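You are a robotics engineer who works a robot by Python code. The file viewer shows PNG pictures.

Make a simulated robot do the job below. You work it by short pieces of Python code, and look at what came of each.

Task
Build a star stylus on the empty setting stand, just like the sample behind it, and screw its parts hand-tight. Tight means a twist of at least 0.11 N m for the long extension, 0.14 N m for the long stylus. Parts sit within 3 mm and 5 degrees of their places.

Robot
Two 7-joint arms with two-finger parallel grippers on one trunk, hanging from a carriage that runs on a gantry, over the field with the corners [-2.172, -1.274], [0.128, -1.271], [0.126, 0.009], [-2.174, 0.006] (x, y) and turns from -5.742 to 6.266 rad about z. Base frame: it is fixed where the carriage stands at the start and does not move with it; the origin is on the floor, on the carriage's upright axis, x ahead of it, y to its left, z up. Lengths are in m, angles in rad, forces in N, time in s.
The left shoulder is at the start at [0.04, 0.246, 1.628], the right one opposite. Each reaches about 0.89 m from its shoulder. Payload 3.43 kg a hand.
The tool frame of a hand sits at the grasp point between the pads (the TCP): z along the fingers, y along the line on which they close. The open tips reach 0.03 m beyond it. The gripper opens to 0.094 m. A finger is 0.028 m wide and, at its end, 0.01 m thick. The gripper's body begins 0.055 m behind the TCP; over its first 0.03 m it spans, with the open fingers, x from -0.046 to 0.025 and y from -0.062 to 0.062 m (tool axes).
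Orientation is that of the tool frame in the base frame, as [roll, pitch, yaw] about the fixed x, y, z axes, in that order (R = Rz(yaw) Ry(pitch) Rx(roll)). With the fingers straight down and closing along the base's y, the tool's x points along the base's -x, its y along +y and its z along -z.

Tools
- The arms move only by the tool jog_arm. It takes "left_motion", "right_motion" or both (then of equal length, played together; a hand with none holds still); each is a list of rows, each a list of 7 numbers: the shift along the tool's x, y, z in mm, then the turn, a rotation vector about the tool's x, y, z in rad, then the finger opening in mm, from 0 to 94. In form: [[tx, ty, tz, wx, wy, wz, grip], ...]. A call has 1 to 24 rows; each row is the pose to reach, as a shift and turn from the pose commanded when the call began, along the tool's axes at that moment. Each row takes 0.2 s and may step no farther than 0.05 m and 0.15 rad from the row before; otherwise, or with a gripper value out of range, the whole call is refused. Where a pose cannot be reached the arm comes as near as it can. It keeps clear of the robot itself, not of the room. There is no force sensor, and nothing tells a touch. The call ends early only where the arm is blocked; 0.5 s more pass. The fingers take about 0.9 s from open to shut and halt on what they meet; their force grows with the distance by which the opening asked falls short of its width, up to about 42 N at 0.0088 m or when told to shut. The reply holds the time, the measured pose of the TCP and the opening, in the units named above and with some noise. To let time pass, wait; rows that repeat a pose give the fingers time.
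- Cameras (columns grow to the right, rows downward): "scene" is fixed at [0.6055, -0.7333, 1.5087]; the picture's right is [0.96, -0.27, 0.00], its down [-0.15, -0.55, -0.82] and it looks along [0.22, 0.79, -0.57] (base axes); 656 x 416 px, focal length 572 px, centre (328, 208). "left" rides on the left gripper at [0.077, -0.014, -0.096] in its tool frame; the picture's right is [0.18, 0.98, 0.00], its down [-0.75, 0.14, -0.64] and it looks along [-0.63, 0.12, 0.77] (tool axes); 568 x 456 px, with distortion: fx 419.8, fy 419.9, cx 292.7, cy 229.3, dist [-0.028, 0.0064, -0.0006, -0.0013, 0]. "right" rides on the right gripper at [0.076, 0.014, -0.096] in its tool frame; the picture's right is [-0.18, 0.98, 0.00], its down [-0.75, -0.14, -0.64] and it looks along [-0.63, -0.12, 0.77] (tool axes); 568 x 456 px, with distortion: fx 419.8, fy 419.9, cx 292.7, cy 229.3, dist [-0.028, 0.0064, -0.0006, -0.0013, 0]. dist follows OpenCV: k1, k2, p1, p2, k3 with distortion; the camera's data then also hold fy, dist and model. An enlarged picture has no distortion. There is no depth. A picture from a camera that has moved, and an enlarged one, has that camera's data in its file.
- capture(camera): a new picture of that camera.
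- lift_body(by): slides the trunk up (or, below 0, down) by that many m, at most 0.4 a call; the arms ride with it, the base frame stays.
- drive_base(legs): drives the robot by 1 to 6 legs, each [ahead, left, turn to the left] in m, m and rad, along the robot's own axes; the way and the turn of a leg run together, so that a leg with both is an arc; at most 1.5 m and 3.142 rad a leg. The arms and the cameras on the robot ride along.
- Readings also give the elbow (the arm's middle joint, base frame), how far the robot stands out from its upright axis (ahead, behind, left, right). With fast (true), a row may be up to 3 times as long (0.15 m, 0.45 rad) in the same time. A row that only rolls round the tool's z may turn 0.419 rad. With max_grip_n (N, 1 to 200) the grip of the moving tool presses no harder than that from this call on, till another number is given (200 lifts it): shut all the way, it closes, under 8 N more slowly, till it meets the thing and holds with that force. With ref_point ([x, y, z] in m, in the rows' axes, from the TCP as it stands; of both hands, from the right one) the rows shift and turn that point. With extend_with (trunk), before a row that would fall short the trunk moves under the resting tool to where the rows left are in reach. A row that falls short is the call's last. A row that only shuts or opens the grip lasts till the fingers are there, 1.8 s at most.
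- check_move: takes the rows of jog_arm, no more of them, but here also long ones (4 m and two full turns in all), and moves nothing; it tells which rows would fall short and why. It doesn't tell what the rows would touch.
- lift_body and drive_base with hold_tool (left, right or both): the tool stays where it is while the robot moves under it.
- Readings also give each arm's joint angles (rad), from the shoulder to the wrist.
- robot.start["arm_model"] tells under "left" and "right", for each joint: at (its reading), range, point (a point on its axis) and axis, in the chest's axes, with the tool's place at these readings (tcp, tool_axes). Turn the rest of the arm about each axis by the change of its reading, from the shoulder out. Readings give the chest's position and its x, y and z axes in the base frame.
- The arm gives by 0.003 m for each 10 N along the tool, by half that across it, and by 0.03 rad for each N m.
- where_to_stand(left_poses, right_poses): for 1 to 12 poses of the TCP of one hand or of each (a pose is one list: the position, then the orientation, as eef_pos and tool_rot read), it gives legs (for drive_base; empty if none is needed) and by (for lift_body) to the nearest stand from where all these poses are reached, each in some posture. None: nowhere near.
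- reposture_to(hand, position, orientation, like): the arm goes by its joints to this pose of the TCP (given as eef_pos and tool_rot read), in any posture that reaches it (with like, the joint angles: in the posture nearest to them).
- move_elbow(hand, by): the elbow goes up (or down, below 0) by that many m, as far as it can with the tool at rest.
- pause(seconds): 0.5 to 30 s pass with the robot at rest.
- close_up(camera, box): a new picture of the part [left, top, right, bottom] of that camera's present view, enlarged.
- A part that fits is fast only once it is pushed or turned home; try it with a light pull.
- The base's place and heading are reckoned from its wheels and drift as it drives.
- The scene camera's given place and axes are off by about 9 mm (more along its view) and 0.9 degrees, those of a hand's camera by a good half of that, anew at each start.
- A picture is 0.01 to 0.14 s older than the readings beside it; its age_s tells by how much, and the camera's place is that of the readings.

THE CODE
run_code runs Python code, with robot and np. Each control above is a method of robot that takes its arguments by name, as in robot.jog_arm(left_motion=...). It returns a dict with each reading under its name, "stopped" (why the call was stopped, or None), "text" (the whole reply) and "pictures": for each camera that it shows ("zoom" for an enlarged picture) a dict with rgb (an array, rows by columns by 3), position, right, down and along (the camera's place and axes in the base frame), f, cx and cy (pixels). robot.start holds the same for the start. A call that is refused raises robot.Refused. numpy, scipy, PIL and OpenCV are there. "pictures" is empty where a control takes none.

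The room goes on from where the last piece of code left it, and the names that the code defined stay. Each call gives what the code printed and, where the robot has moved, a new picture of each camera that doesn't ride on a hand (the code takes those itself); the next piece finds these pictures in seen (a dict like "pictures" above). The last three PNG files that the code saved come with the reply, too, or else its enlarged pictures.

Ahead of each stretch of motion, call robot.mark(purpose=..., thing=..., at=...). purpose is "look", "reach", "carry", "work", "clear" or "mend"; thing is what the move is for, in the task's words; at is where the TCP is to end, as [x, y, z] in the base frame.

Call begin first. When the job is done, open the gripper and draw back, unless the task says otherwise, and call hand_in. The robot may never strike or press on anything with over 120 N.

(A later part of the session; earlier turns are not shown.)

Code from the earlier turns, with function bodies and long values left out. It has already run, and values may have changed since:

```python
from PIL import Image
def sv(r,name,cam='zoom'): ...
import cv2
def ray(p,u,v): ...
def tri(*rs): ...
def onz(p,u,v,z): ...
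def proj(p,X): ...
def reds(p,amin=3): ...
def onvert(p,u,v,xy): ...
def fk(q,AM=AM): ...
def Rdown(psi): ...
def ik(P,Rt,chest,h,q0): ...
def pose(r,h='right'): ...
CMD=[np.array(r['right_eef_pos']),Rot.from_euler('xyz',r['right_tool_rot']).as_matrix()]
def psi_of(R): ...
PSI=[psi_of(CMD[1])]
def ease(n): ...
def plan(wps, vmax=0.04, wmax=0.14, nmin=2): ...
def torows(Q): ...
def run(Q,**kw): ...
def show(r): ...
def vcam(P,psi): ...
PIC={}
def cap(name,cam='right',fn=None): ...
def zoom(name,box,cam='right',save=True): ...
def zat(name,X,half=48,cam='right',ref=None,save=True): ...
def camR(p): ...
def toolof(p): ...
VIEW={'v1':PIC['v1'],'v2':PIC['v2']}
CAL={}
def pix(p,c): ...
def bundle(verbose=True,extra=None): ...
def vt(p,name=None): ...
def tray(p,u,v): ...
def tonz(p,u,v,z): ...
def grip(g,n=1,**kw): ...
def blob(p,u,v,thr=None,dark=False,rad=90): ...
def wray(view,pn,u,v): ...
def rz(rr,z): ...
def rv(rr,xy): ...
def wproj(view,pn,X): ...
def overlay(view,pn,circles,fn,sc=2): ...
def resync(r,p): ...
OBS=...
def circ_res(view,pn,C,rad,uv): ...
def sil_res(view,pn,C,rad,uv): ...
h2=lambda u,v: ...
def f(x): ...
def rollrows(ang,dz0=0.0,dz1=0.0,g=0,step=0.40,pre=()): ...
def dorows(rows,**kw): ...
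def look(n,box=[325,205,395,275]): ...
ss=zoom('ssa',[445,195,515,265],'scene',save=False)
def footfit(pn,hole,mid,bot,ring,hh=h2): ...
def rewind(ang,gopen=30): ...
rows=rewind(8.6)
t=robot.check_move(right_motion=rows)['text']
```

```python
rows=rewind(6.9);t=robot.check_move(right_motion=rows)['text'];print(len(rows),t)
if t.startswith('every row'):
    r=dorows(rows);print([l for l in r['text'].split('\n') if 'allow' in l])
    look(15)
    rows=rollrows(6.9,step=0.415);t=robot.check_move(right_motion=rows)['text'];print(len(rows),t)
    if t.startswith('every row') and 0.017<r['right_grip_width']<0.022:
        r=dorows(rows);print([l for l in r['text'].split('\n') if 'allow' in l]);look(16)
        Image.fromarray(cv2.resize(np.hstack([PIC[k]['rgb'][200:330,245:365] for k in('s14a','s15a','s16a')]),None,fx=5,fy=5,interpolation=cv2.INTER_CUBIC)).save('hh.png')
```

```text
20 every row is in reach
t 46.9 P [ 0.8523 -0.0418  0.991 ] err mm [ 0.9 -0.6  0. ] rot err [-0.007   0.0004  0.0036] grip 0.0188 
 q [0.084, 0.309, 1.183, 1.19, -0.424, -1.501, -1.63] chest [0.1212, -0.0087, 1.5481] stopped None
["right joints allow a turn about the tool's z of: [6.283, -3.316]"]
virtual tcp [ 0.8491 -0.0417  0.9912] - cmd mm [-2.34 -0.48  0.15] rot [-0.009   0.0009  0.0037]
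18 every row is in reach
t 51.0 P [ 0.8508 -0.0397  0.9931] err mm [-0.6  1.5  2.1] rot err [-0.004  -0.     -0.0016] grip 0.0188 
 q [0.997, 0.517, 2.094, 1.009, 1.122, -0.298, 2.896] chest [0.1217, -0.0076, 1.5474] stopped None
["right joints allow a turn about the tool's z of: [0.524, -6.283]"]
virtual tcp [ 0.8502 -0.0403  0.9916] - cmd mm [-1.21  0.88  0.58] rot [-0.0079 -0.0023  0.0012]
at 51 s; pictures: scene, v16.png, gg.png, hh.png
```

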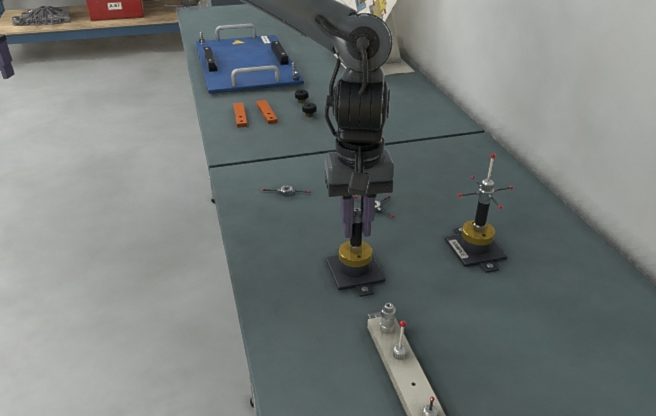

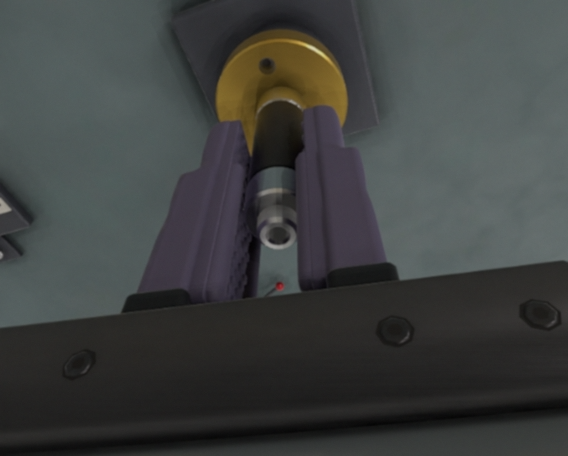

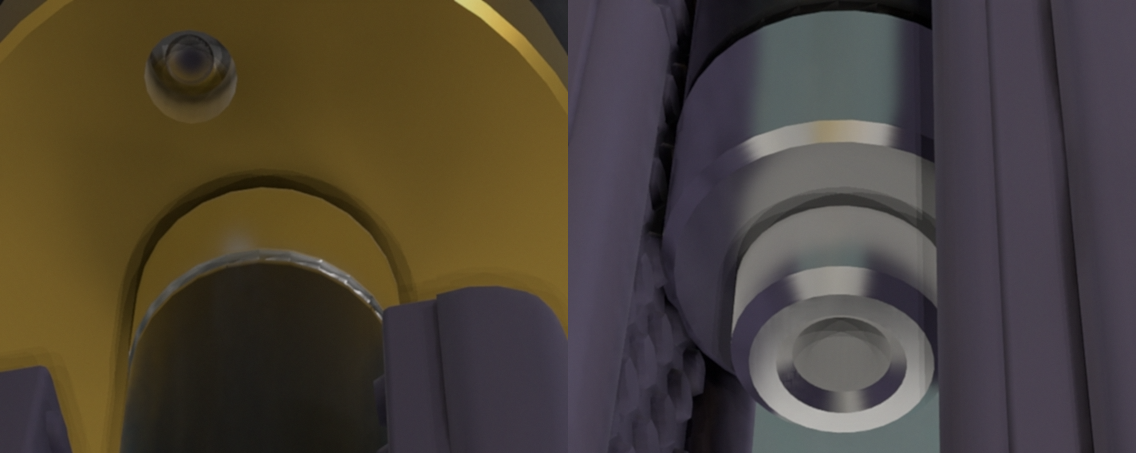

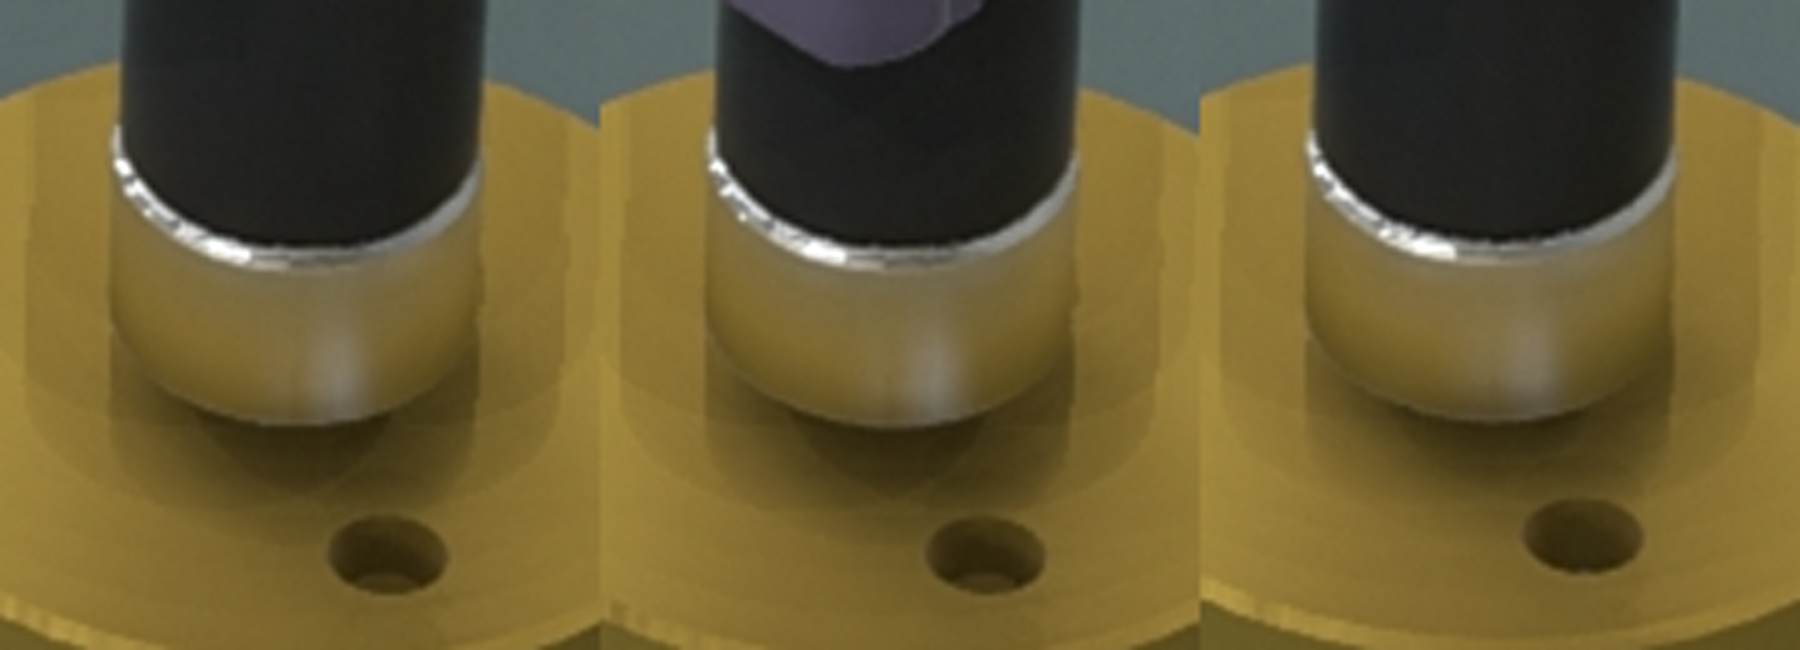

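```python
def stroke_back(ang,target,gopen=30):
    t=CMD[1].T@(np.array(target)-CMD[0])*1000
    rows=[[0,0,0,0,0,0,0]]+rewind(ang,gopen)
    return [[float(t[0]),float(t[1]),float(t[2])]+r_[3:] for r_ in rows]
def allow(r): print([l for l in r['text'].split('\n') if 'allow' in l])
rows=stroke_back(6.9,[0.8512,-0.0403,0.9895]);t=robot.check_move(right_motion=rows)['text'];print(len(rows),t)
if t.startswith('every row'):
    r=dorows(rows);allow(r)
    look(17)
    print('top in tool',[tonz(PIC['v17d'],*blob(PIC['v17d'],266,335,rad=60)[:2],-0.0095)])
    rows=rollrows(6.9,0.003,step=0.415);t=robot.check_move(right_motion=rows)['text'];print(len(rows),t)
    if t.startswith('every row') and 0.017<r['right_grip_width']<0.022:
        r=dorows(rows);allow(r);look(18)
        Image.fromarray(cv2.resize(np.hstack([PIC[k]['rgb'][200:330,245:365] for k in('s16a','s17a','s18a')]),None,fx=5,fy=5,interpolation=cv2.INTER_CUBIC)).save('hh.png')
        Image.fromarray(cv2.resize(np.hstack([PIC[k]['rgb'][50:440,100:400] for k in('v17d','v18d')]),None,fx=2.5,fy=2.5,interpolation=cv2.INTER_CUBIC)).save('gg.png')
```

```text
21 every row is in reach
t 56.9 P [ 0.8504 -0.0411  0.9895] err mm [-0.8 -0.8  0. ] rot err [-0.0069 -0.0041  0.0076] grip 0.0183 
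 q [0.08, 0.3, 1.18, 1.199, -0.419, -1.494, -1.635] chest [0.1218, -0.0076, 1.5478] stopped None
["right joints allow a turn about the tool's z of: [6.283, -3.316]"]
virtual tcp [ 0.8497 -0.0408  0.9891] - cmd mm [-1.47 -0.54 -0.38] rot [-0.0089 -0.0055  0.007 ]
top in tool [array([-0.0043, -0.0007, -0.0095])]
19 every row is in reach
t 61.3 P [ 0.8508 -0.0403  0.9897] err mm [-0.4  0.   3.2] rot err [-0.0039 -0.0061  0.0074] grip 0.0182 
 q [1.002, 0.525, 2.122, 1.005, 1.101, -0.281, 2.878] chest [0.1215, -0.0075, 1.5487] stopped None
["right joints allow a turn about the tool's z of: [0.524, -6.283]"]
virtual tcp [ 0.8495 -0.0406  0.9891] - cmd mm [-1.66 -0.3   2.58] rot [-0.0048 -0.0055  0.0061]
at 61 s; pictures: scene, v18.png, hh.png, gg.png
```

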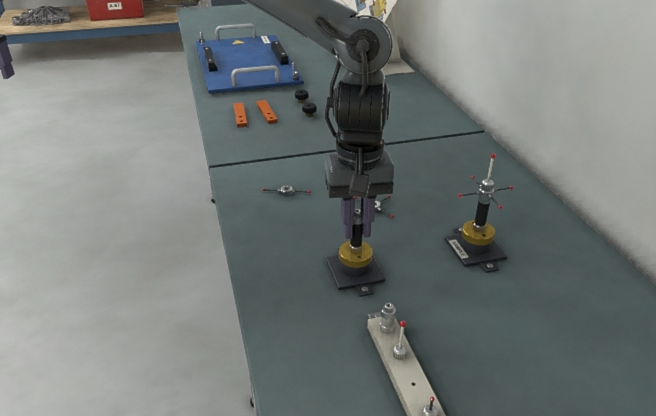

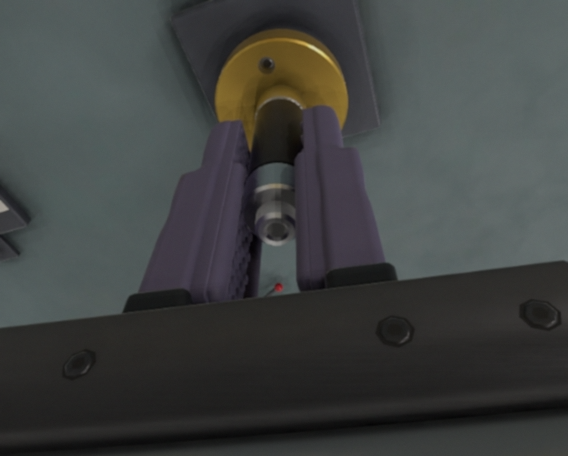

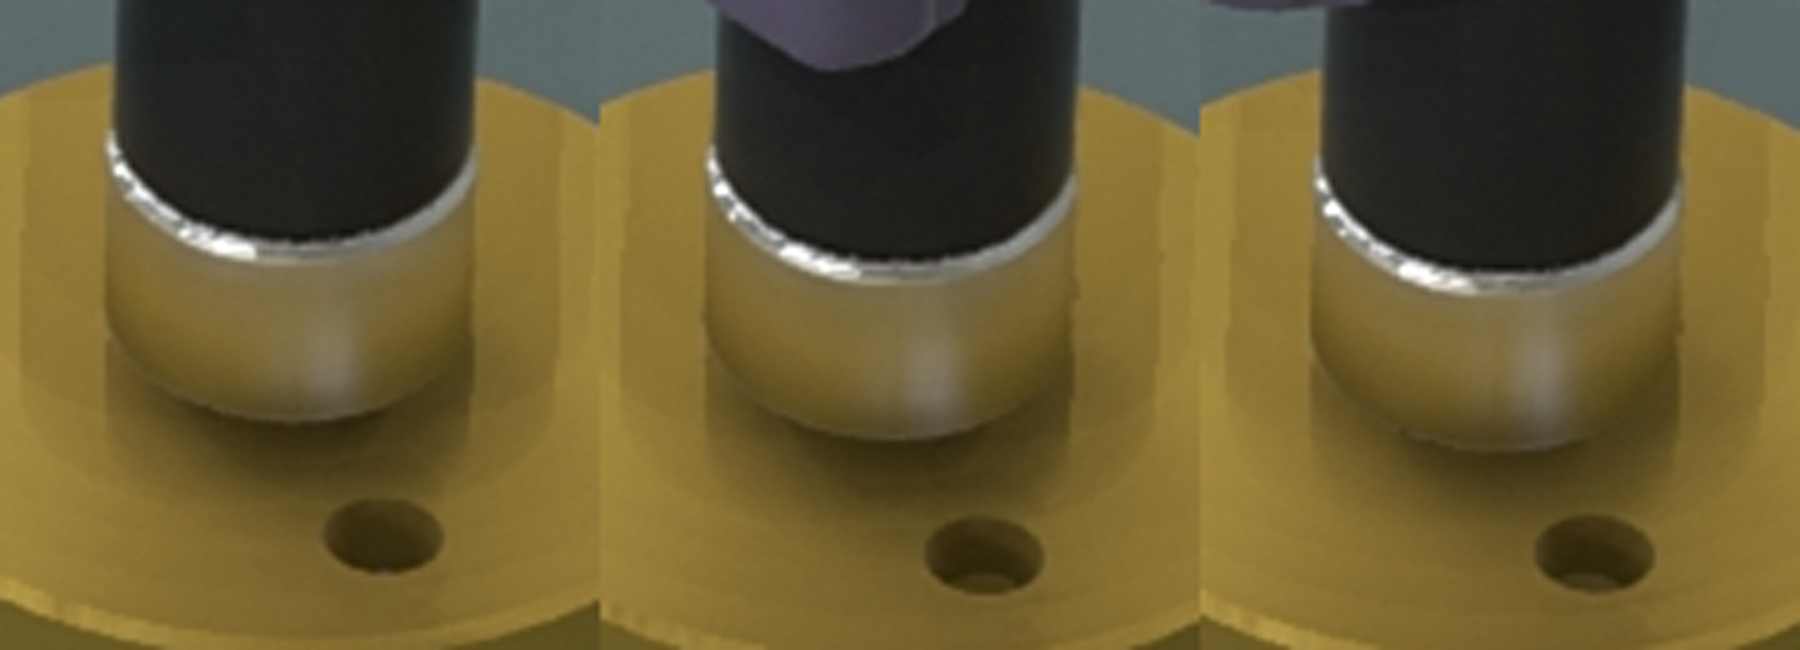

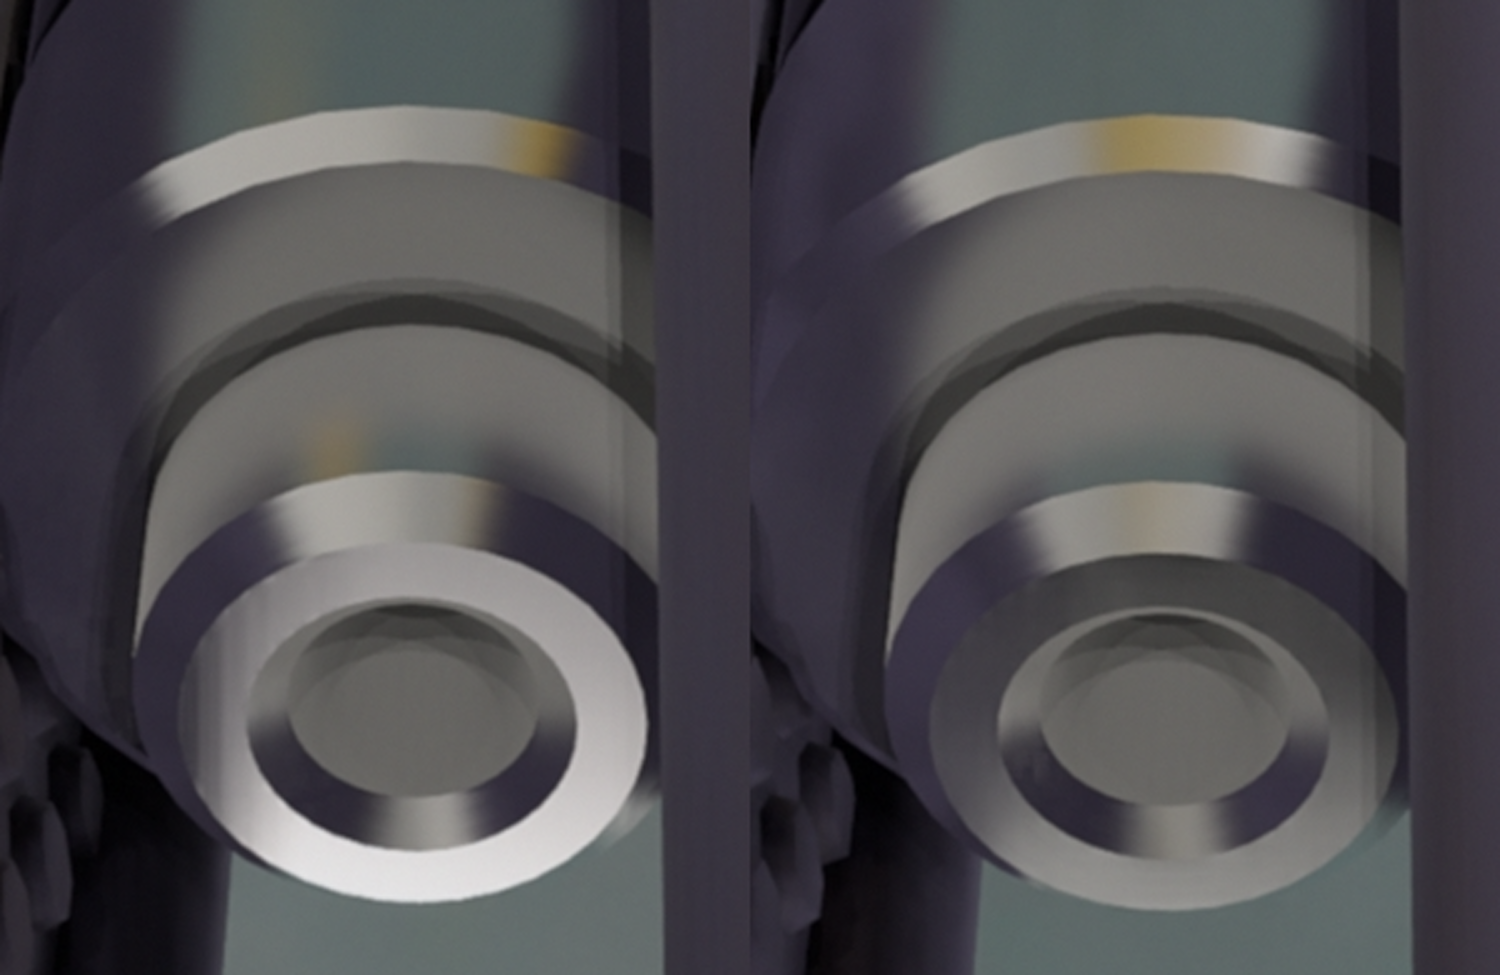

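```python
rows=stroke_back(6.9,[0.8514,-0.0400,0.9885]);t=robot.check_move(right_motion=rows)['text'];print(len(rows),t)
def cmp(ns):
    Image.fromarray(cv2.resize(np.hstack([PIC['s%da'%k]['rgb'][200:330,245:365] for k in ns]),None,fx=5,fy=5,interpolation=cv2.INTER_CUBIC)).save('hh.png')
    Image.fromarray(cv2.resize(np.vstack([PIC['v%dd'%k]['rgb'][70:190,120:390] for k in ns[1:]]),None,fx=4,fy=4,interpolation=cv2.INTER_CUBIC)).save('gg.png')
if t.startswith('every row'):
    r=dorows(rows);allow(r)
    look(19)
    rows=rollrows(4.5,0.003,step=0.415);t=robot.check_move(right_motion=rows)['text'];print(len(rows),t)
    if t.startswith('every row') and 0.017<r['right_grip_width']<0.022:
        r=dorows(rows);allow(r);look(20);cmp([18,19,20])
```

```text
21 every row is in reach
t 66.7 P [ 0.8512 -0.0377  0.9888] err mm [-0.2  2.3  0.3] rot err [-0.005  -0.0033  0.0056] grip 0.0189 
 q [0.087, 0.298, 1.178, 1.196, -0.386, -1.496, -1.665] chest [0.1217, -0.0065, 1.5468] stopped None
["right joints allow a turn about the tool's z of: [6.283, -3.316]"]
virtual tcp [ 0.8514 -0.0399  0.9877] - cmd mm [ 0.04  0.1  -0.83] rot [-0.0066 -0.0016  0.0058]
13 every row is in reach
t 69.7 P [ 0.8528 -0.0398  0.9871] err mm [1.4 0.2 1.6] rot err [-0.0029 -0.0037  0.0164] grip 0.0191 
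 q [0.648, 0.384, 1.553, 0.922, 1.241, -0.883, 0.929] chest [0.122, -0.0064, 1.547] stopped None
["right joints allow a turn about the tool's z of: [2.793, -6.283]"]
virtual tcp [ 0.8513 -0.0384  0.9872] - cmd mm [-0.06  1.62  1.75] rot [-0.0044 -0.0048  0.0161]
at 70 s; pictures: scene, v20.png, hh.png, gg.png
```

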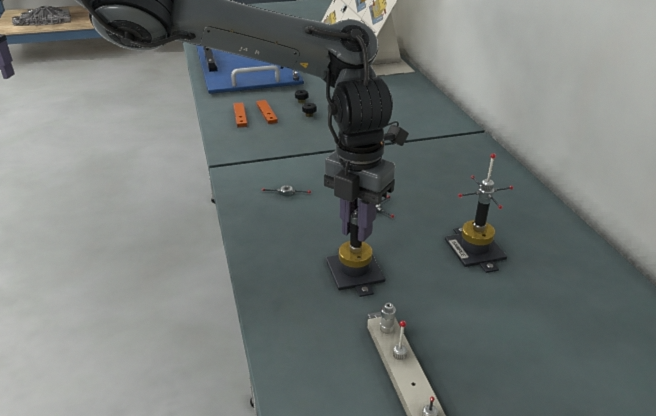

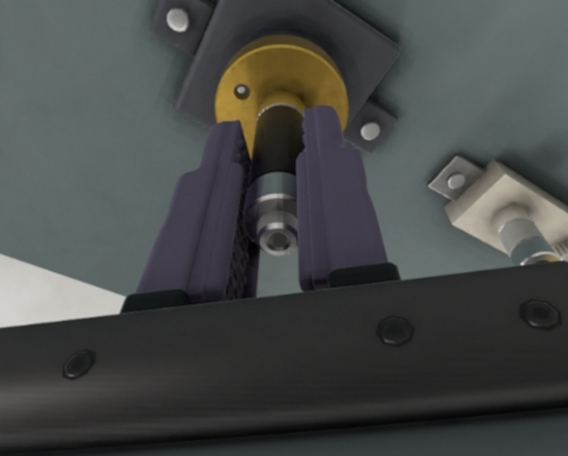

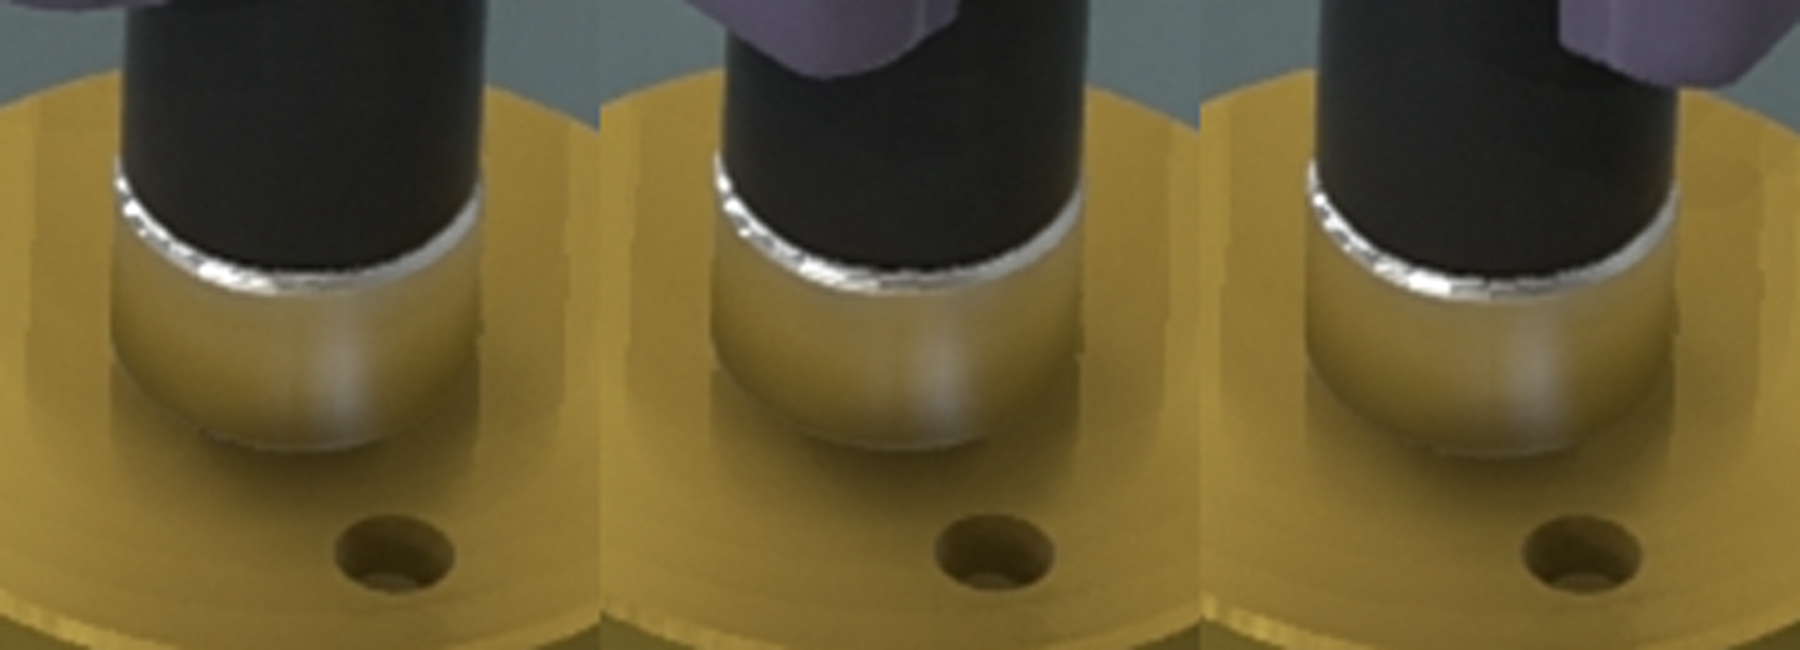

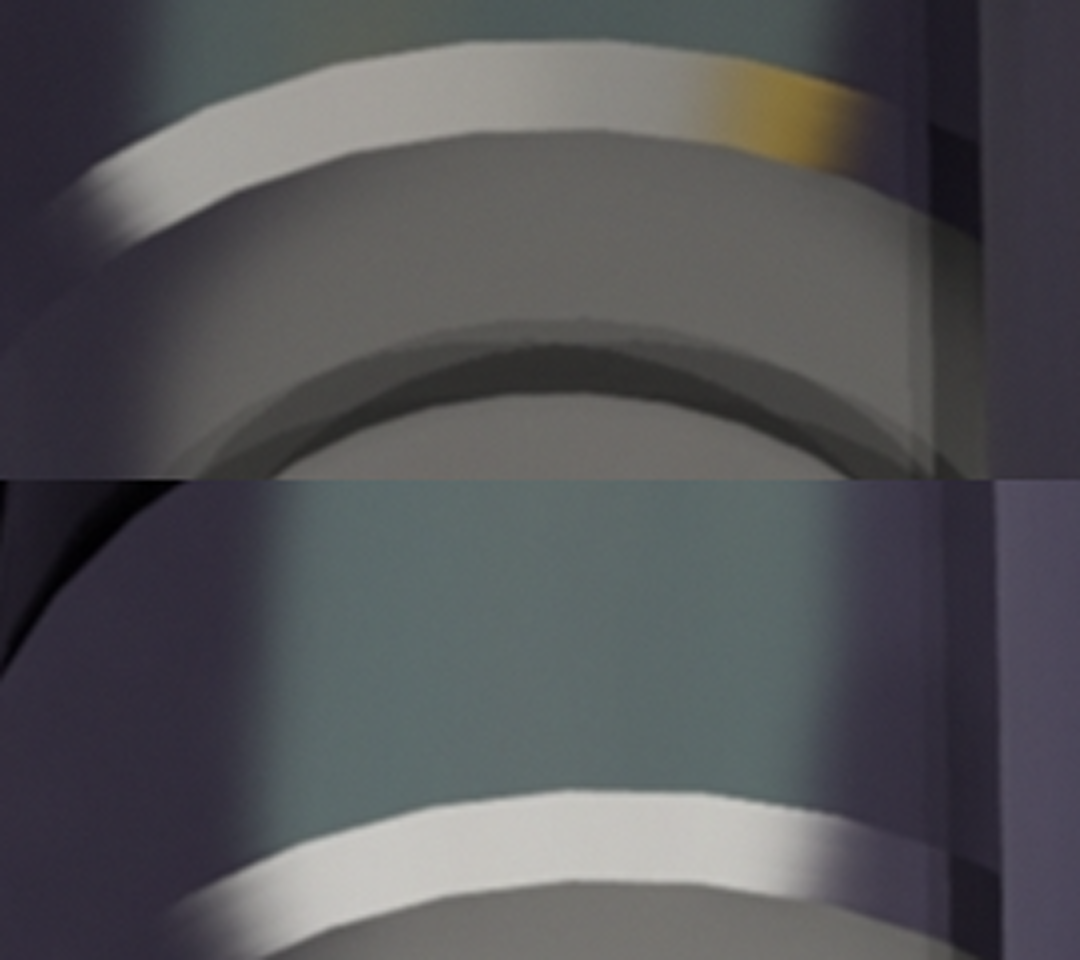

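```python
sb=[(418.84,368.74),(180.95,300.59),(484.7,253.44),(255.06,191.1)]
for z in (0.996,0.998,1.0):
    B=np.array([rz(wray('scene','Z5',*uv),z) for uv in sb]);c0=B.mean(0)
    print(z,c0,np.degrees(np.arctan2(*(B[2]-B[1])[1::-1])),np.degrees(np.arctan2(*(B[3]-B[0])[1::-1])),np.linalg.norm(B[2]-B[1]),np.linalg.norm(B[3]-B[0]))
print('sample ball',rv(wray('scene','Z5',375.06,65.52),(1.0703,-0.0392)),'body top',rv(wray('scene','Z5',346,217),(1.0703,-0.0392)))
X=CAL['X'];ST=np.mean([X['star%d'%i] for i in range(4)],0);print('star',ST,np.degrees(np.arctan2(*(X['star2']-X['star0'])[1::-1])),np.degrees(np.arctan2(*(X['star3']-X['star1'])[1::-1])))
print('hub top',rv(wray('scene','Z4',508,203.5),ST),rv(wray('v7','v7e',1056-568,774-453),ST))
print('hub dia',np.linalg.norm(rz(wray('scene','Z4',482,204),0.891)-rz(wray('scene','Z4',535,204),0.891)))
for dz in (-0.08,-0.16,-0.18,-0.2):
    ch=np.array([0.122,-0.0076,1.628+dz]);q=np.array([0.4,0.5,0.85,0.6,0.08,-1.3,0.2]);print('dz',dz)
    for z in (1.05,1.03,1.0,0.95,0.912):
        q,e_,el=ik([ST[0],ST[1],z],Rdown(-0.24),ch,1.203,q);print('  ',z,np.round(q,2),round(e_*1000,1),np.round(el,2))
s=zoom('s20b',[340,182,410,228],'scene')
```

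```text
0.996 [ 1.0733 -0.0349  0.996 ] -0.027134454694132275 89.97604136045472 0.0924652644553125 0.09294920952996687
0.998 [ 1.0715 -0.0376  0.998 ] -0.027134454694178477 89.97604136045472 0.0921001321632706 0.09258216620705974
1.0 [ 1.0696 -0.0403  1.    ] -0.027134454694155777 89.9760413604547 0.09173499987122849 0.0922151228841526
sample ball [ 1.0705 -0.0393  1.0651] body top [ 1.0705 -0.0393  1.0184]
star [0.9394 0.1229 0.8865] 31.001273111066013 121.05563730427671
hub top [0.9399 0.1227 0.8917] [0.9395 0.1229 0.8918]
hub dia 0.024672047989530238
dz -0.08
   1.05 [ 0.53  0.52  0.75  0.72  0.22 -1.44  0.34] 0.0 [0.6  0.03 1.32]
   1.03 [ 0.56  0.54  0.75  0.61  0.2  -1.36  0.36] 0.0 [0.61 0.03 1.32]
   1.0 [ 0.64  0.62  0.72  0.34  0.13 -1.2   0.42] 0.0 [0.63 0.03 1.35]
   0.95 [ 0.65  0.64  0.67  0.18  0.   -1.02  0.55] 19.0 [0.63 0.03 1.36]
   0.912 [ 0.6   0.61  0.7   0.18  0.   -0.95  0.55] 37.1 [0.62 0.02 1.34]
dz -0.16
   1.05 [ 0.48  0.52  0.72  1.    0.22 -1.69  0.37] 0.0 [0.59 0.02 1.23]
   1.03 [ 0.49  0.51  0.73  0.94  0.22 -1.64  0.36] 0.0 [0.59 0.02 1.23]
   1.0 [ 0.5   0.51  0.74  0.85  0.2  -1.55  0.37] 0.0 [0.6  0.02 1.23]
   0.95 [ 0.55  0.54  0.75  0.62  0.17 -1.37  0.39] 0.0 [0.61 0.03 1.24]
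   0.912 [ 0.7   0.68  0.64  0.18  0.   -1.11  0.55] 1.0 [0.64 0.03 1.29]
dz -0.18
   1.05 [ 0.48  0.53  0.71  1.05  0.22 -1.75  0.37] 0.0 [0.6  0.02 1.21]
   1.03 [ 0.48  0.52  0.72  1.    0.21 -1.69  0.37] 0.0 [0.59 0.02 1.21]
   1.0 [ 0.49  0.51  0.73  0.91  0.2  -1.61  0.37] 0.0 [0.59 0.02 1.21]
   0.95 [ 0.52  0.53  0.75  0.73  0.18 -1.45  0.38] 0.0 [0.6  0.02 1.21]
   0.912 [ 0.59  0.58  0.74  0.49  0.14 -1.28  0.41] 0.0 [0.62 0.03 1.23]
dz -0.2
   1.05 [ 0.48  0.54  0.7   1.09  0.21 -1.8   0.38] 0.0 [0.6  0.01 1.19]
   1.03 [ 0.48  0.53  0.71  1.05  0.21 -1.75  0.38] 0.0 [0.6  0.02 1.19]
   1.0 [ 0.48  0.52  0.73  0.97  0.2  -1.67  0.38] 0.0 [0.59 0.02 1.19]
   0.95 [ 0.5   0.52  0.74  0.81  0.18 -1.52  0.38] 0.0 [0.6  0.02 1.19]
   0.912 [ 0.55  0.54  0.75  0.63  0.15 -1.38  0.4 ] 0.0 [0.61 0.03 1.2 ]
at 70 s; pictures: s20b.png
```

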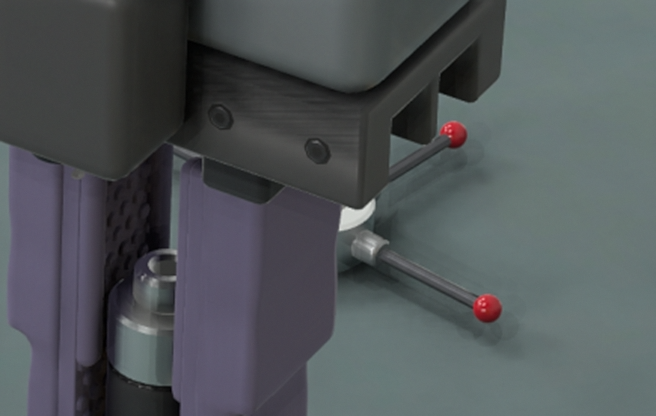

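```python
print(PSI,CMD[0])
robot.mark(purpose='clear',thing='long extension',at=[0.852,-0.039,1.04])
ps=PSI[0];pstar=np.radians(-14)
r=run(np.array([[*CMD[0],ps,40]]))
Q=plan([[0.8516,-0.0395,1.02,ps+0.35,44],[0.856,-0.032,1.048,ps+0.75,48],[0.90,0.05,1.056,-0.9,52],[0.9394,0.1229,1.052,pstar,52]],vmax=0.035)
t=robot.check_move(right_motion=torows(Q))['text'];print(len(Q),t)
if t.startswith('every row') and r['right_grip_width']>0.036:
    robot.mark(purpose='reach',thing='four-arm star',at=[0.9394,0.1229,0.913])
    r=run(Q)
    if not r['stopped'] and 'short' not in r['text']:
        r=robot.lift_body(by=-0.10);CMD[0][2]-=0.10;show(r)
    p=cap('v21');vt(p)
    s=zoom('s21a',[325,195,395,275],'scene')
```

```text
[np.float64(-2.45)] [ 0.8514 -0.04    0.9855]
t 70.6 P [ 0.8515 -0.0393  0.9845] err mm [ 0.1  0.7 -1. ] rot err [-0.0042 -0.0022  0.0074] grip 0.0401 
 q [0.648, 0.386, 1.56, 0.915, 1.232, -0.88, 0.941] chest [0.1218, -0.0065, 1.5471] stopped None
19 every row is in reach
t 74.9 P [0.9395 0.1248 1.0516] err mm [ 0.1  1.9 -0.4] rot err [-0.0069 -0.0045  0.0067] grip 0.0523 
 q [0.962, 0.688, 0.972, 0.07, 0.887, -0.906, -0.384] chest [0.1204, -0.0076, 1.5499] stopped None
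t 76.7 P [0.9395 0.1252 0.952 ] err mm [ 0.1  2.3 -0. ] rot err [-0.0032 -0.0064  0.0057] grip 0.0523 
 q [0.965, 0.686, 0.984, 0.077, 0.906, -0.897, -0.403] chest [0.1214, -0.0076, 1.4486] stopped None
virtual tcp [0.9377 0.1241 0.9521] - cmd mm [-1.74  1.17  0.06] rot [-0.0048 -0.0042  0.0059]
at 77 s; pictures: scene, v21.png, s21a.png
```

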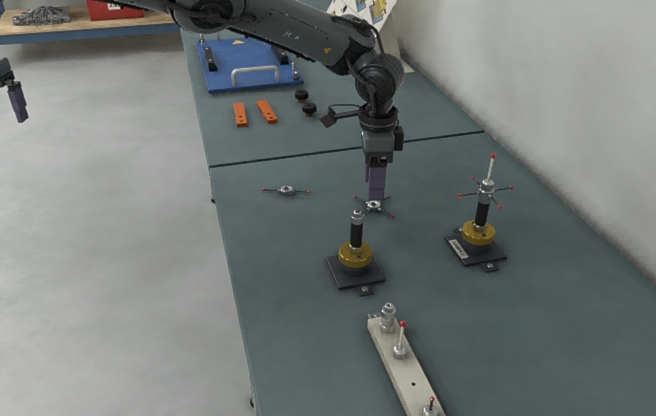

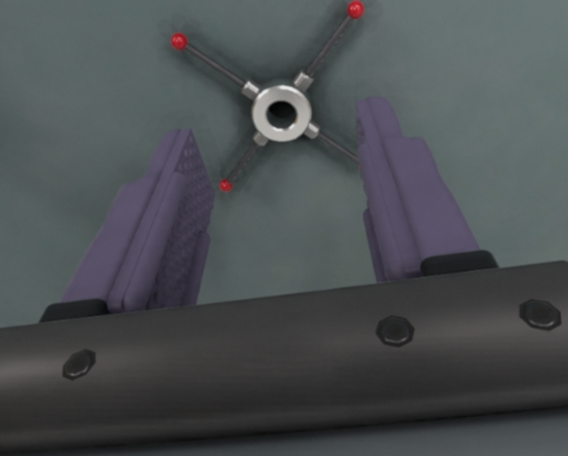

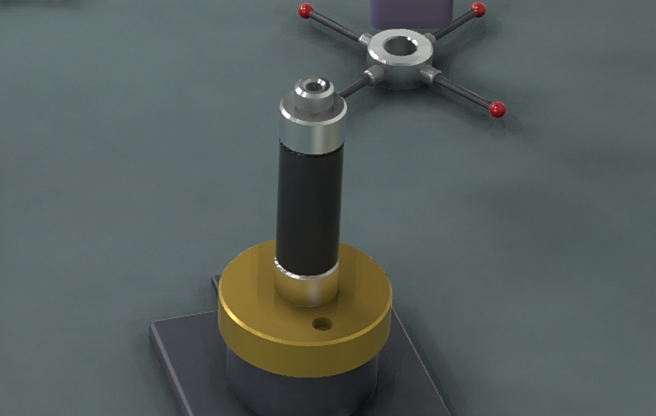

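```python
a=zoom('v21a',[232,66,332,146]);b=zoom('v21b',[160,0,380,200],save=False)
rr=reds(b);print(rr)
s=zoom('s21b',[340,182,410,228],'scene');print(reds(s))
Q=plan([[0.9400,0.1215,0.9135,pstar,44]],vmax=0.015);print(robot.check_move(right_motion=torows(Q))['text'])
```

```text
[(183.31, 420.26, 573.5), (77.6, 94.23, 1120.0), (476.79, 21.77, 1259.5)]
[(486.39, 307.5, 572.0), (152.18, 135.08, 427.5), (453.67, 132.43, 414.5)]
every row is in reach
at 77 s; pictures: scene, v21a.png, s21b.png
```

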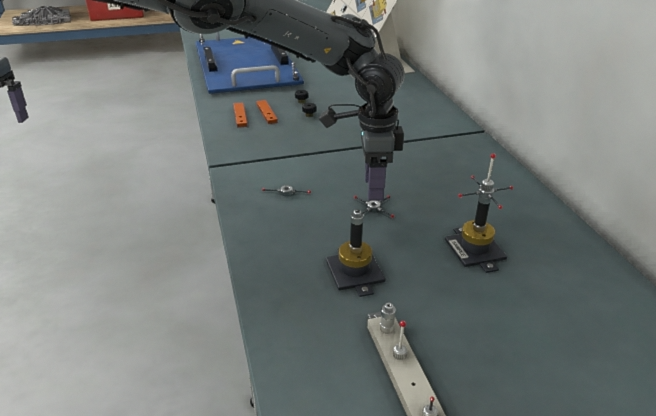

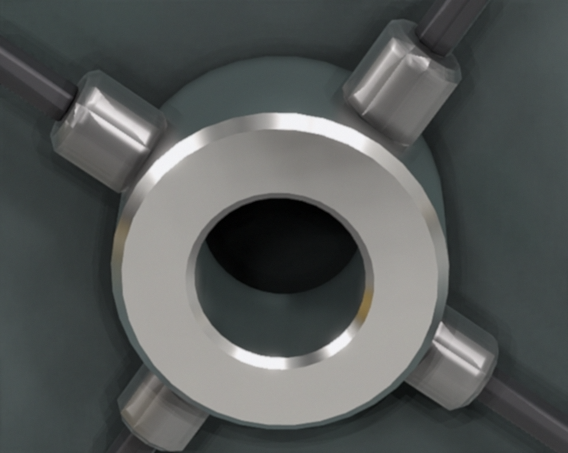

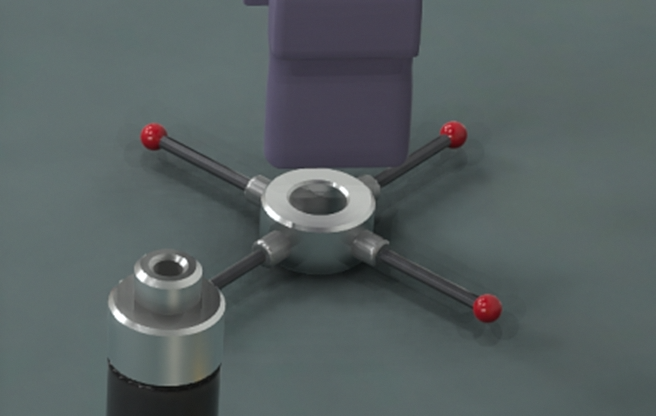

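```python
OBS+=[('v21','v21b','star0',77.6,94.23),('v21','v21b','star1',183.31,420.26),('v21','v21b','star3',476.79,21.77),('v21','v21a','hub',280,281),('scene','s21b','hub',318,197),
      ('scene','s21b','star1',486.39,307.5),('scene','s21b','star3',152.18,135.08),('scene','s21b','star2',453.67,132.43)]
VIEW['v21']=PIC['v21'];bundle(False)
X=CAL['X'];P,R=CAL['T']['v21'];print('P-cmd',P-CMD[0],'hub in tool',R.T@(X['hub']-P))
H=X['hub']
for n,(u0,u1,v,dz) in dict(outer=(112,448,272,-0.001),bore=(196,365,278,-0.0006),borecham=(186,375,281,0)).items():
    print(n,np.linalg.norm(rz(wray('v21','v21a',u0,v),H[2]+dz)-rz(wray('v21','v21a',u1,v),H[2]+dz)))
o,d=wray('v21','v21a',282,57);u=d[:2]/np.linalg.norm(d[:2]);print('hub foot',rv((o,d),H[:2]-u*0.012))
print('ext top',rz(wray('scene','s21a',314,86),1.0005),rz(wray('scene','s21b',168,266),1.0005),'plate hole',rz(wray('scene','s21a',322,324),0.9231))
```

```text
cost 48.238073306437244 mount [-0.0065  0.0022  0.0009 -0.0036  0.0085 -0.006 ] sd [0.0003 0.0002 0.0004 0.0014 0.0012 0.0011] 
scene [ 0.0092  0.0112 -0.0062 -0.0006  0.0014 -0.0043] fp [0.0003 0.0005]
v1 [-0.0001 -0.      0.0008  0.0004 -0.0006 -0.0008]
v2 [-0.0005 -0.0003 -0.0003  0.0002  0.0002 -0.0011]
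v3 [-0.0009  0.0002 -0.0002  0.      0.0001  0.    ]
v5 [-0.0002  0.0009 -0.0005 -0.0001  0.0004  0.0009]
v7 [ 0.0007  0.0009  0.0005 -0.0001 -0.0002  0.0005]
v8 [ 0.0009  0.0003  0.0004 -0.     -0.0006 -0.0005]
v9 [ 0.0003 -0.0006 -0.0004  0.      0.     -0.    ]
v11 [-0.0008 -0.0013 -0.0004 -0.0007  0.0003 -0.    ]
v21 [ 0.0005 -0.0001  0.0003 -0.0001 -0.0001  0.0003]
boltM [ 0.8505 -0.0916  0.8857] [0.2 0.2 0.4]
boltP [0.8504 0.0123 0.8858] [0.2 0.2 0.4]
exttop [ 0.8507 -0.2895  0.9719] [0.3 0.7 1. ]
holeA [ 0.927  -0.123   0.8931] [0.2 0.3 0.4]
holeB [ 0.9625 -0.1169  0.893 ] [0.3 0.3 0.4]
holeC [ 0.9447 -0.12    0.8931] [0.2 0.3 0.4]
hub [0.9397 0.1232 0.8913] [0.4 0.4 0.6]
mA [ 0.8508 -0.0579  0.9229] [0.2 0.2 0.4]
mB [ 0.8508 -0.022   0.9229] [0.2 0.2 0.4]
mC [ 0.8507 -0.04    0.9231] [0.3 0.2 0.5]
pinM [ 0.8505 -0.0576  0.9198] [0.2 0.2 0.4]
pinP [ 0.8505 -0.0218  0.9199] [0.2 0.3 0.4]
rbolt [ 0.8505 -0.1525  0.8858] [0.2 0.3 0.4]
rcornL [ 0.8309 -0.1646  0.8952] [0.2 0.3 0.4]
shorttop [ 0.8508 -0.1893  0.9418] [0.3 0.8 0.9]
star0 [0.9002 0.0997 0.8859] [0.3 0.4 0.5]
star1 [0.963  0.0836 0.8859] [0.4 0.4 0.5]
star2 [0.979  0.1467 0.8859] [0.5 0.4 0.6]
star3 [0.9159 0.1625 0.8859] [0.4 0.4 0.6]
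styball [ 0.8507 -0.2397  0.9553] [0.3 0.8 1. ]
P-cmd [-0.0012  0.0011  0.0003] hub in tool [-0.0013 -0.0002  0.061 ]
outer 0.023818687621499447
bore 0.011970791907085285
borecham 0.013347937458731824
hub foot [0.9287 0.1281 0.881 ]
ext top [ 0.8502 -0.0413  1.0005] [ 0.8502 -0.041   1.0005] plate hole [ 0.8501 -0.058   0.9231]
at 77 s; pictures: none, as the robot has not moved
```

```python
x,y=CMD[0][0]+0.0012,CMD[0][1]-0.0005
r=run(plan([[x,y,0.9122,pstar,44]],vmax=0.012))
p=cap('v22');vt(p)
a=zoom('v22a',[222,110,342,206]);s=zoom('s22b',[340,178,410,228],'scene')
```

```text
t 78.5 P [0.9402 0.1223 0.9111] err mm [-0.4 -0.1 -1.1] rot err [-0.0098 -0.0038  0.0047] grip 0.0441 
 q [0.796, 0.653, 0.764, 0.155, 0.435, -1.086, 0.105] chest [0.1213, -0.0077, 1.4486] stopped None
virtual tcp [0.9399 0.1234 0.9107] - cmd mm [-0.65  0.98 -1.51] rot [-0.0078 -0.002   0.0058]
at 78 s; pictures: scene, v22.png, v22a.png, s22b.png
```

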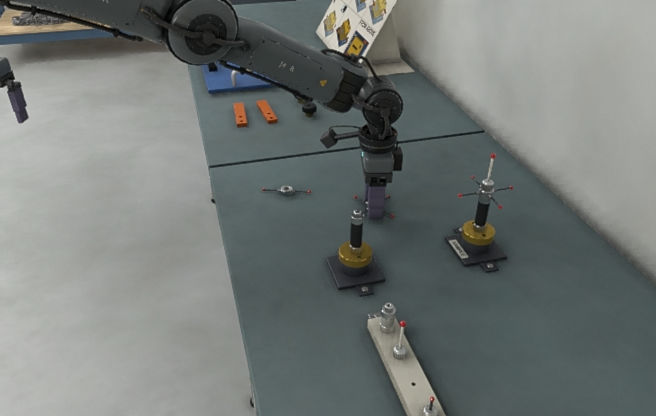

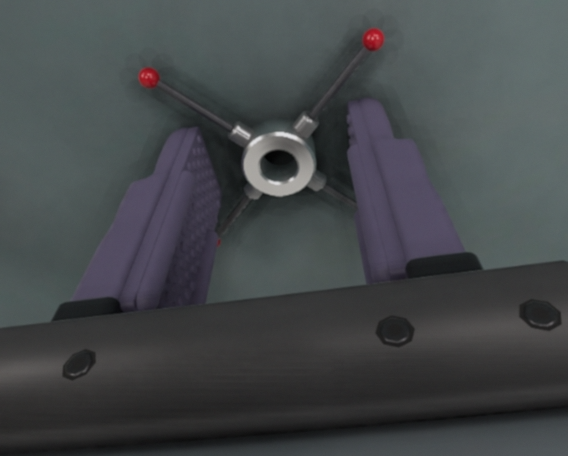

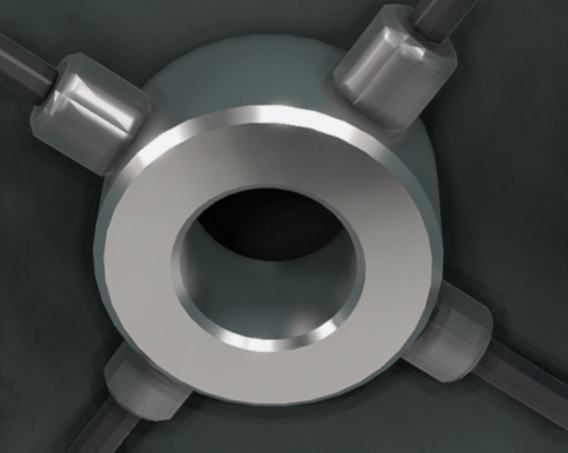

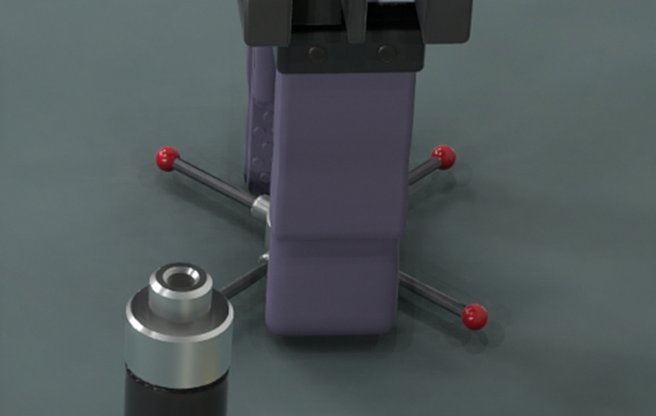

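```python
print('hub in tool before',tonz(PIC['v22a'],267,268,0.9110-0.8913))
r=run(np.array([[*CMD[0],pstar,0]]),max_grip_n=12)
p=cap('v23');vt(p)
a=zoom('v23a',[222,110,342,206]);b=zoom('v23b',[130,20,400,235],save=False);print(reds(b))
```

```text
hub in tool before [ 0.0006 -0.      0.0197]
t 79.6 P [0.9403 0.1225 0.9112] err mm [-0.3  0.1 -1. ] rot err [-0.0098 -0.0038  0.0047] grip 0.031 
 q [0.796, 0.653, 0.766, 0.157, 0.435, -1.086, 0.105] chest [0.1213, -0.0077, 1.4486] stopped None
virtual tcp [0.9401 0.1235 0.9109] - cmd mm [-0.54  1.13 -1.32] rot [-0.0072 -0.0021  0.0056]
[(39.81, 125.11, 1476.0), (508.89, 40.03, 1728.5)]
at 80 s; pictures: scene, v23.png, v23a.png
```

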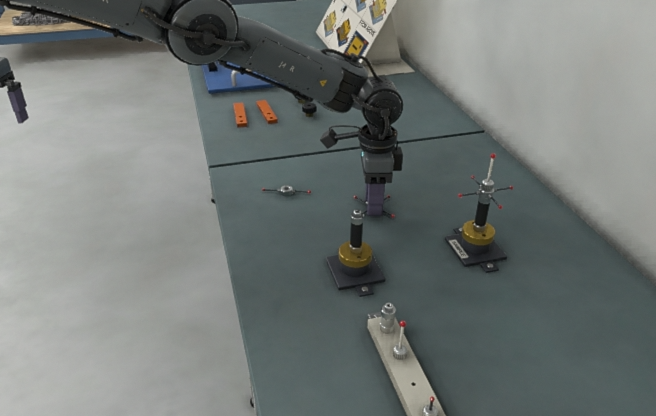

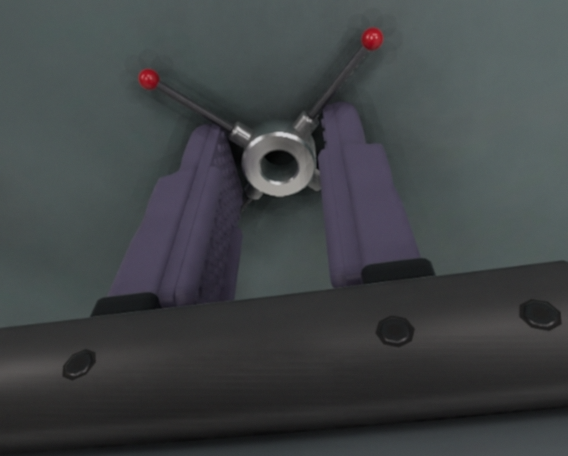

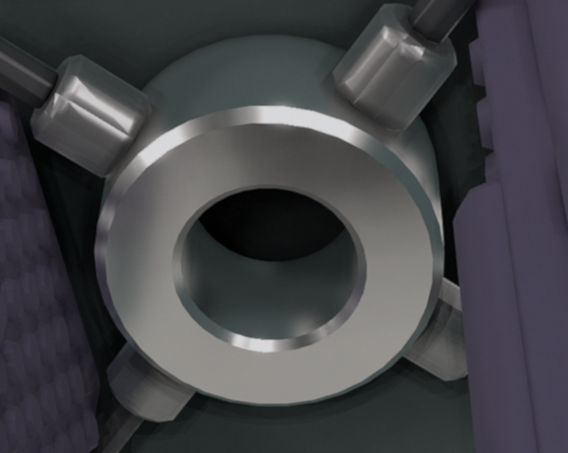

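```python
robot.mark(purpose='carry',thing='four-arm star',at=[0.8502,-0.041,1.024])
r=robot.lift_body(by=0.10);CMD[0][2]+=0.10;show(r)
b2=zoom('v24b',[130,20,400,235],save=False);print(reds(b2))
rr=reds(b2)
ok=len(rr)>=2 and abs(rr[0][1]-125)<12 and r['right_grip_width']>0.028
Q=plan([[0.915,0.075,1.045,0.05,0],[0.865,-0.015,1.055,0.6,0],[0.8505,-0.0412,1.041,np.pi/4,0]],vmax=0.03)
t=robot.check_move(right_motion=torows(Q))['text'];print(len(Q),t,ok)
if ok and t.startswith('every row'):
    r=run(Q)
p=cap('v25');vt(p)
a=zoom('v25a',[222,110,342,206]);b=zoom('v25b',[130,20,400,235],save=False);print(reds(b))
s=zoom('s25a',[322,175,392,245],'scene')
```

```text
t 81.4 P [0.941  0.1236 1.0114] err mm [ 0.4  1.2 -0.8] rot err [-0.0098 -0.0038  0.0047] grip 0.0313 
 q [0.805, 0.651, 0.784, 0.157, 0.482, -1.079, 0.054] chest [0.1217, -0.0078, 1.5453] stopped None
[(40.1, 125.18, 1462.0), (508.73, 40.34, 1677.5)]
9 every row is in reach True
t 83.6 P [ 0.8513 -0.0402  1.0394] err mm [ 0.8  1.  -1.6] rot err [-0.0047 -0.0047  0.0042] grip 0.0313 
 q [0.136, 0.312, 0.974, 1.292, 0.81, -1.644, -1.4] chest [0.1213, -0.0074, 1.5485] stopped None
virtual tcp [ 0.8495 -0.0402  1.0392] - cmd mm [-0.99  1.03 -1.75] rot [-0.0062 -0.0049  0.0038]
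[(40.62, 125.67, 1483.5), (508.79, 40.81, 1717.5)]
at 84 s; pictures: scene, v25.png, v25a.png, s25a.png
```

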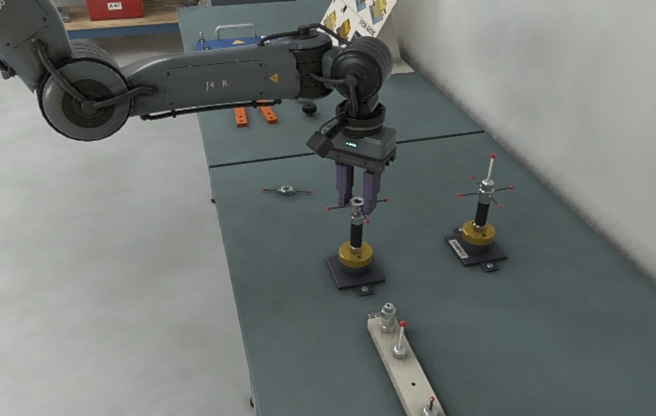

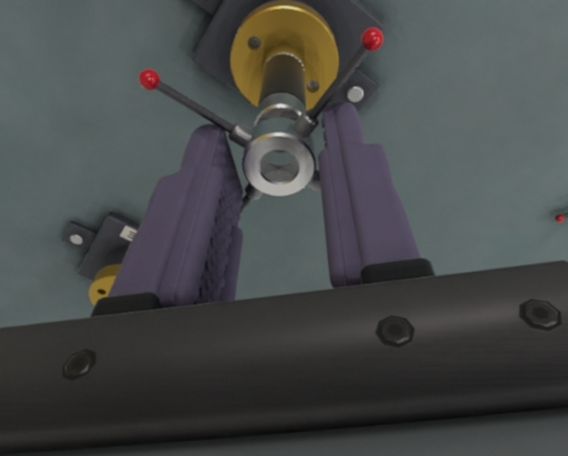

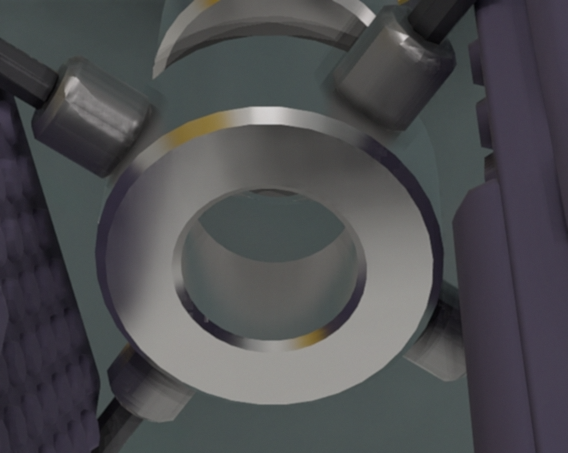

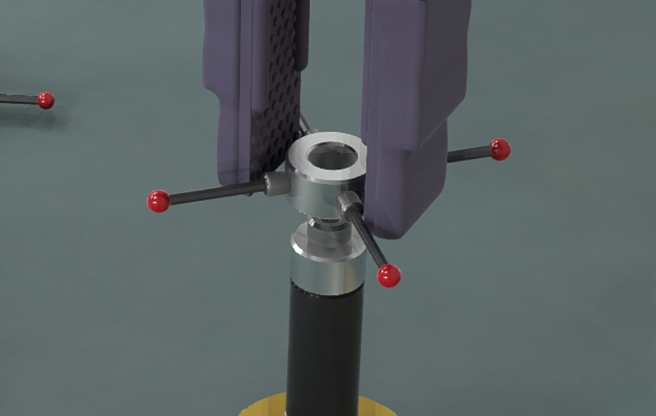

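```python
a=zoom('v25c',[230,30,330,135]);b=zoom('v25d',[308,56,403,132],save=False);c_=zoom('v25e',[473,180,568,256],save=False)
print(blob(b,284,226,rad=70),reds(c_),reds(PIC['s25a']))
s=PIC['s25a'];Image.fromarray(cv2.resize(s['rgb'][120:310,245:415],None,fx=5,fy=5,interpolation=cv2.INTER_CUBIC)).save('hh.png')
```

```text
(283.9, 228.7, (83.01828002929688, 94.54566192626953)) [(516.53, 228.67, 1742.5)] [(388.26, 275.52, 413.5), (158.16, 201.11, 377.0), (499.66, 148.8, 316.0), (44.77, 99.54, 188.0)]
at 84 s; pictures: v25c.png, hh.png
```

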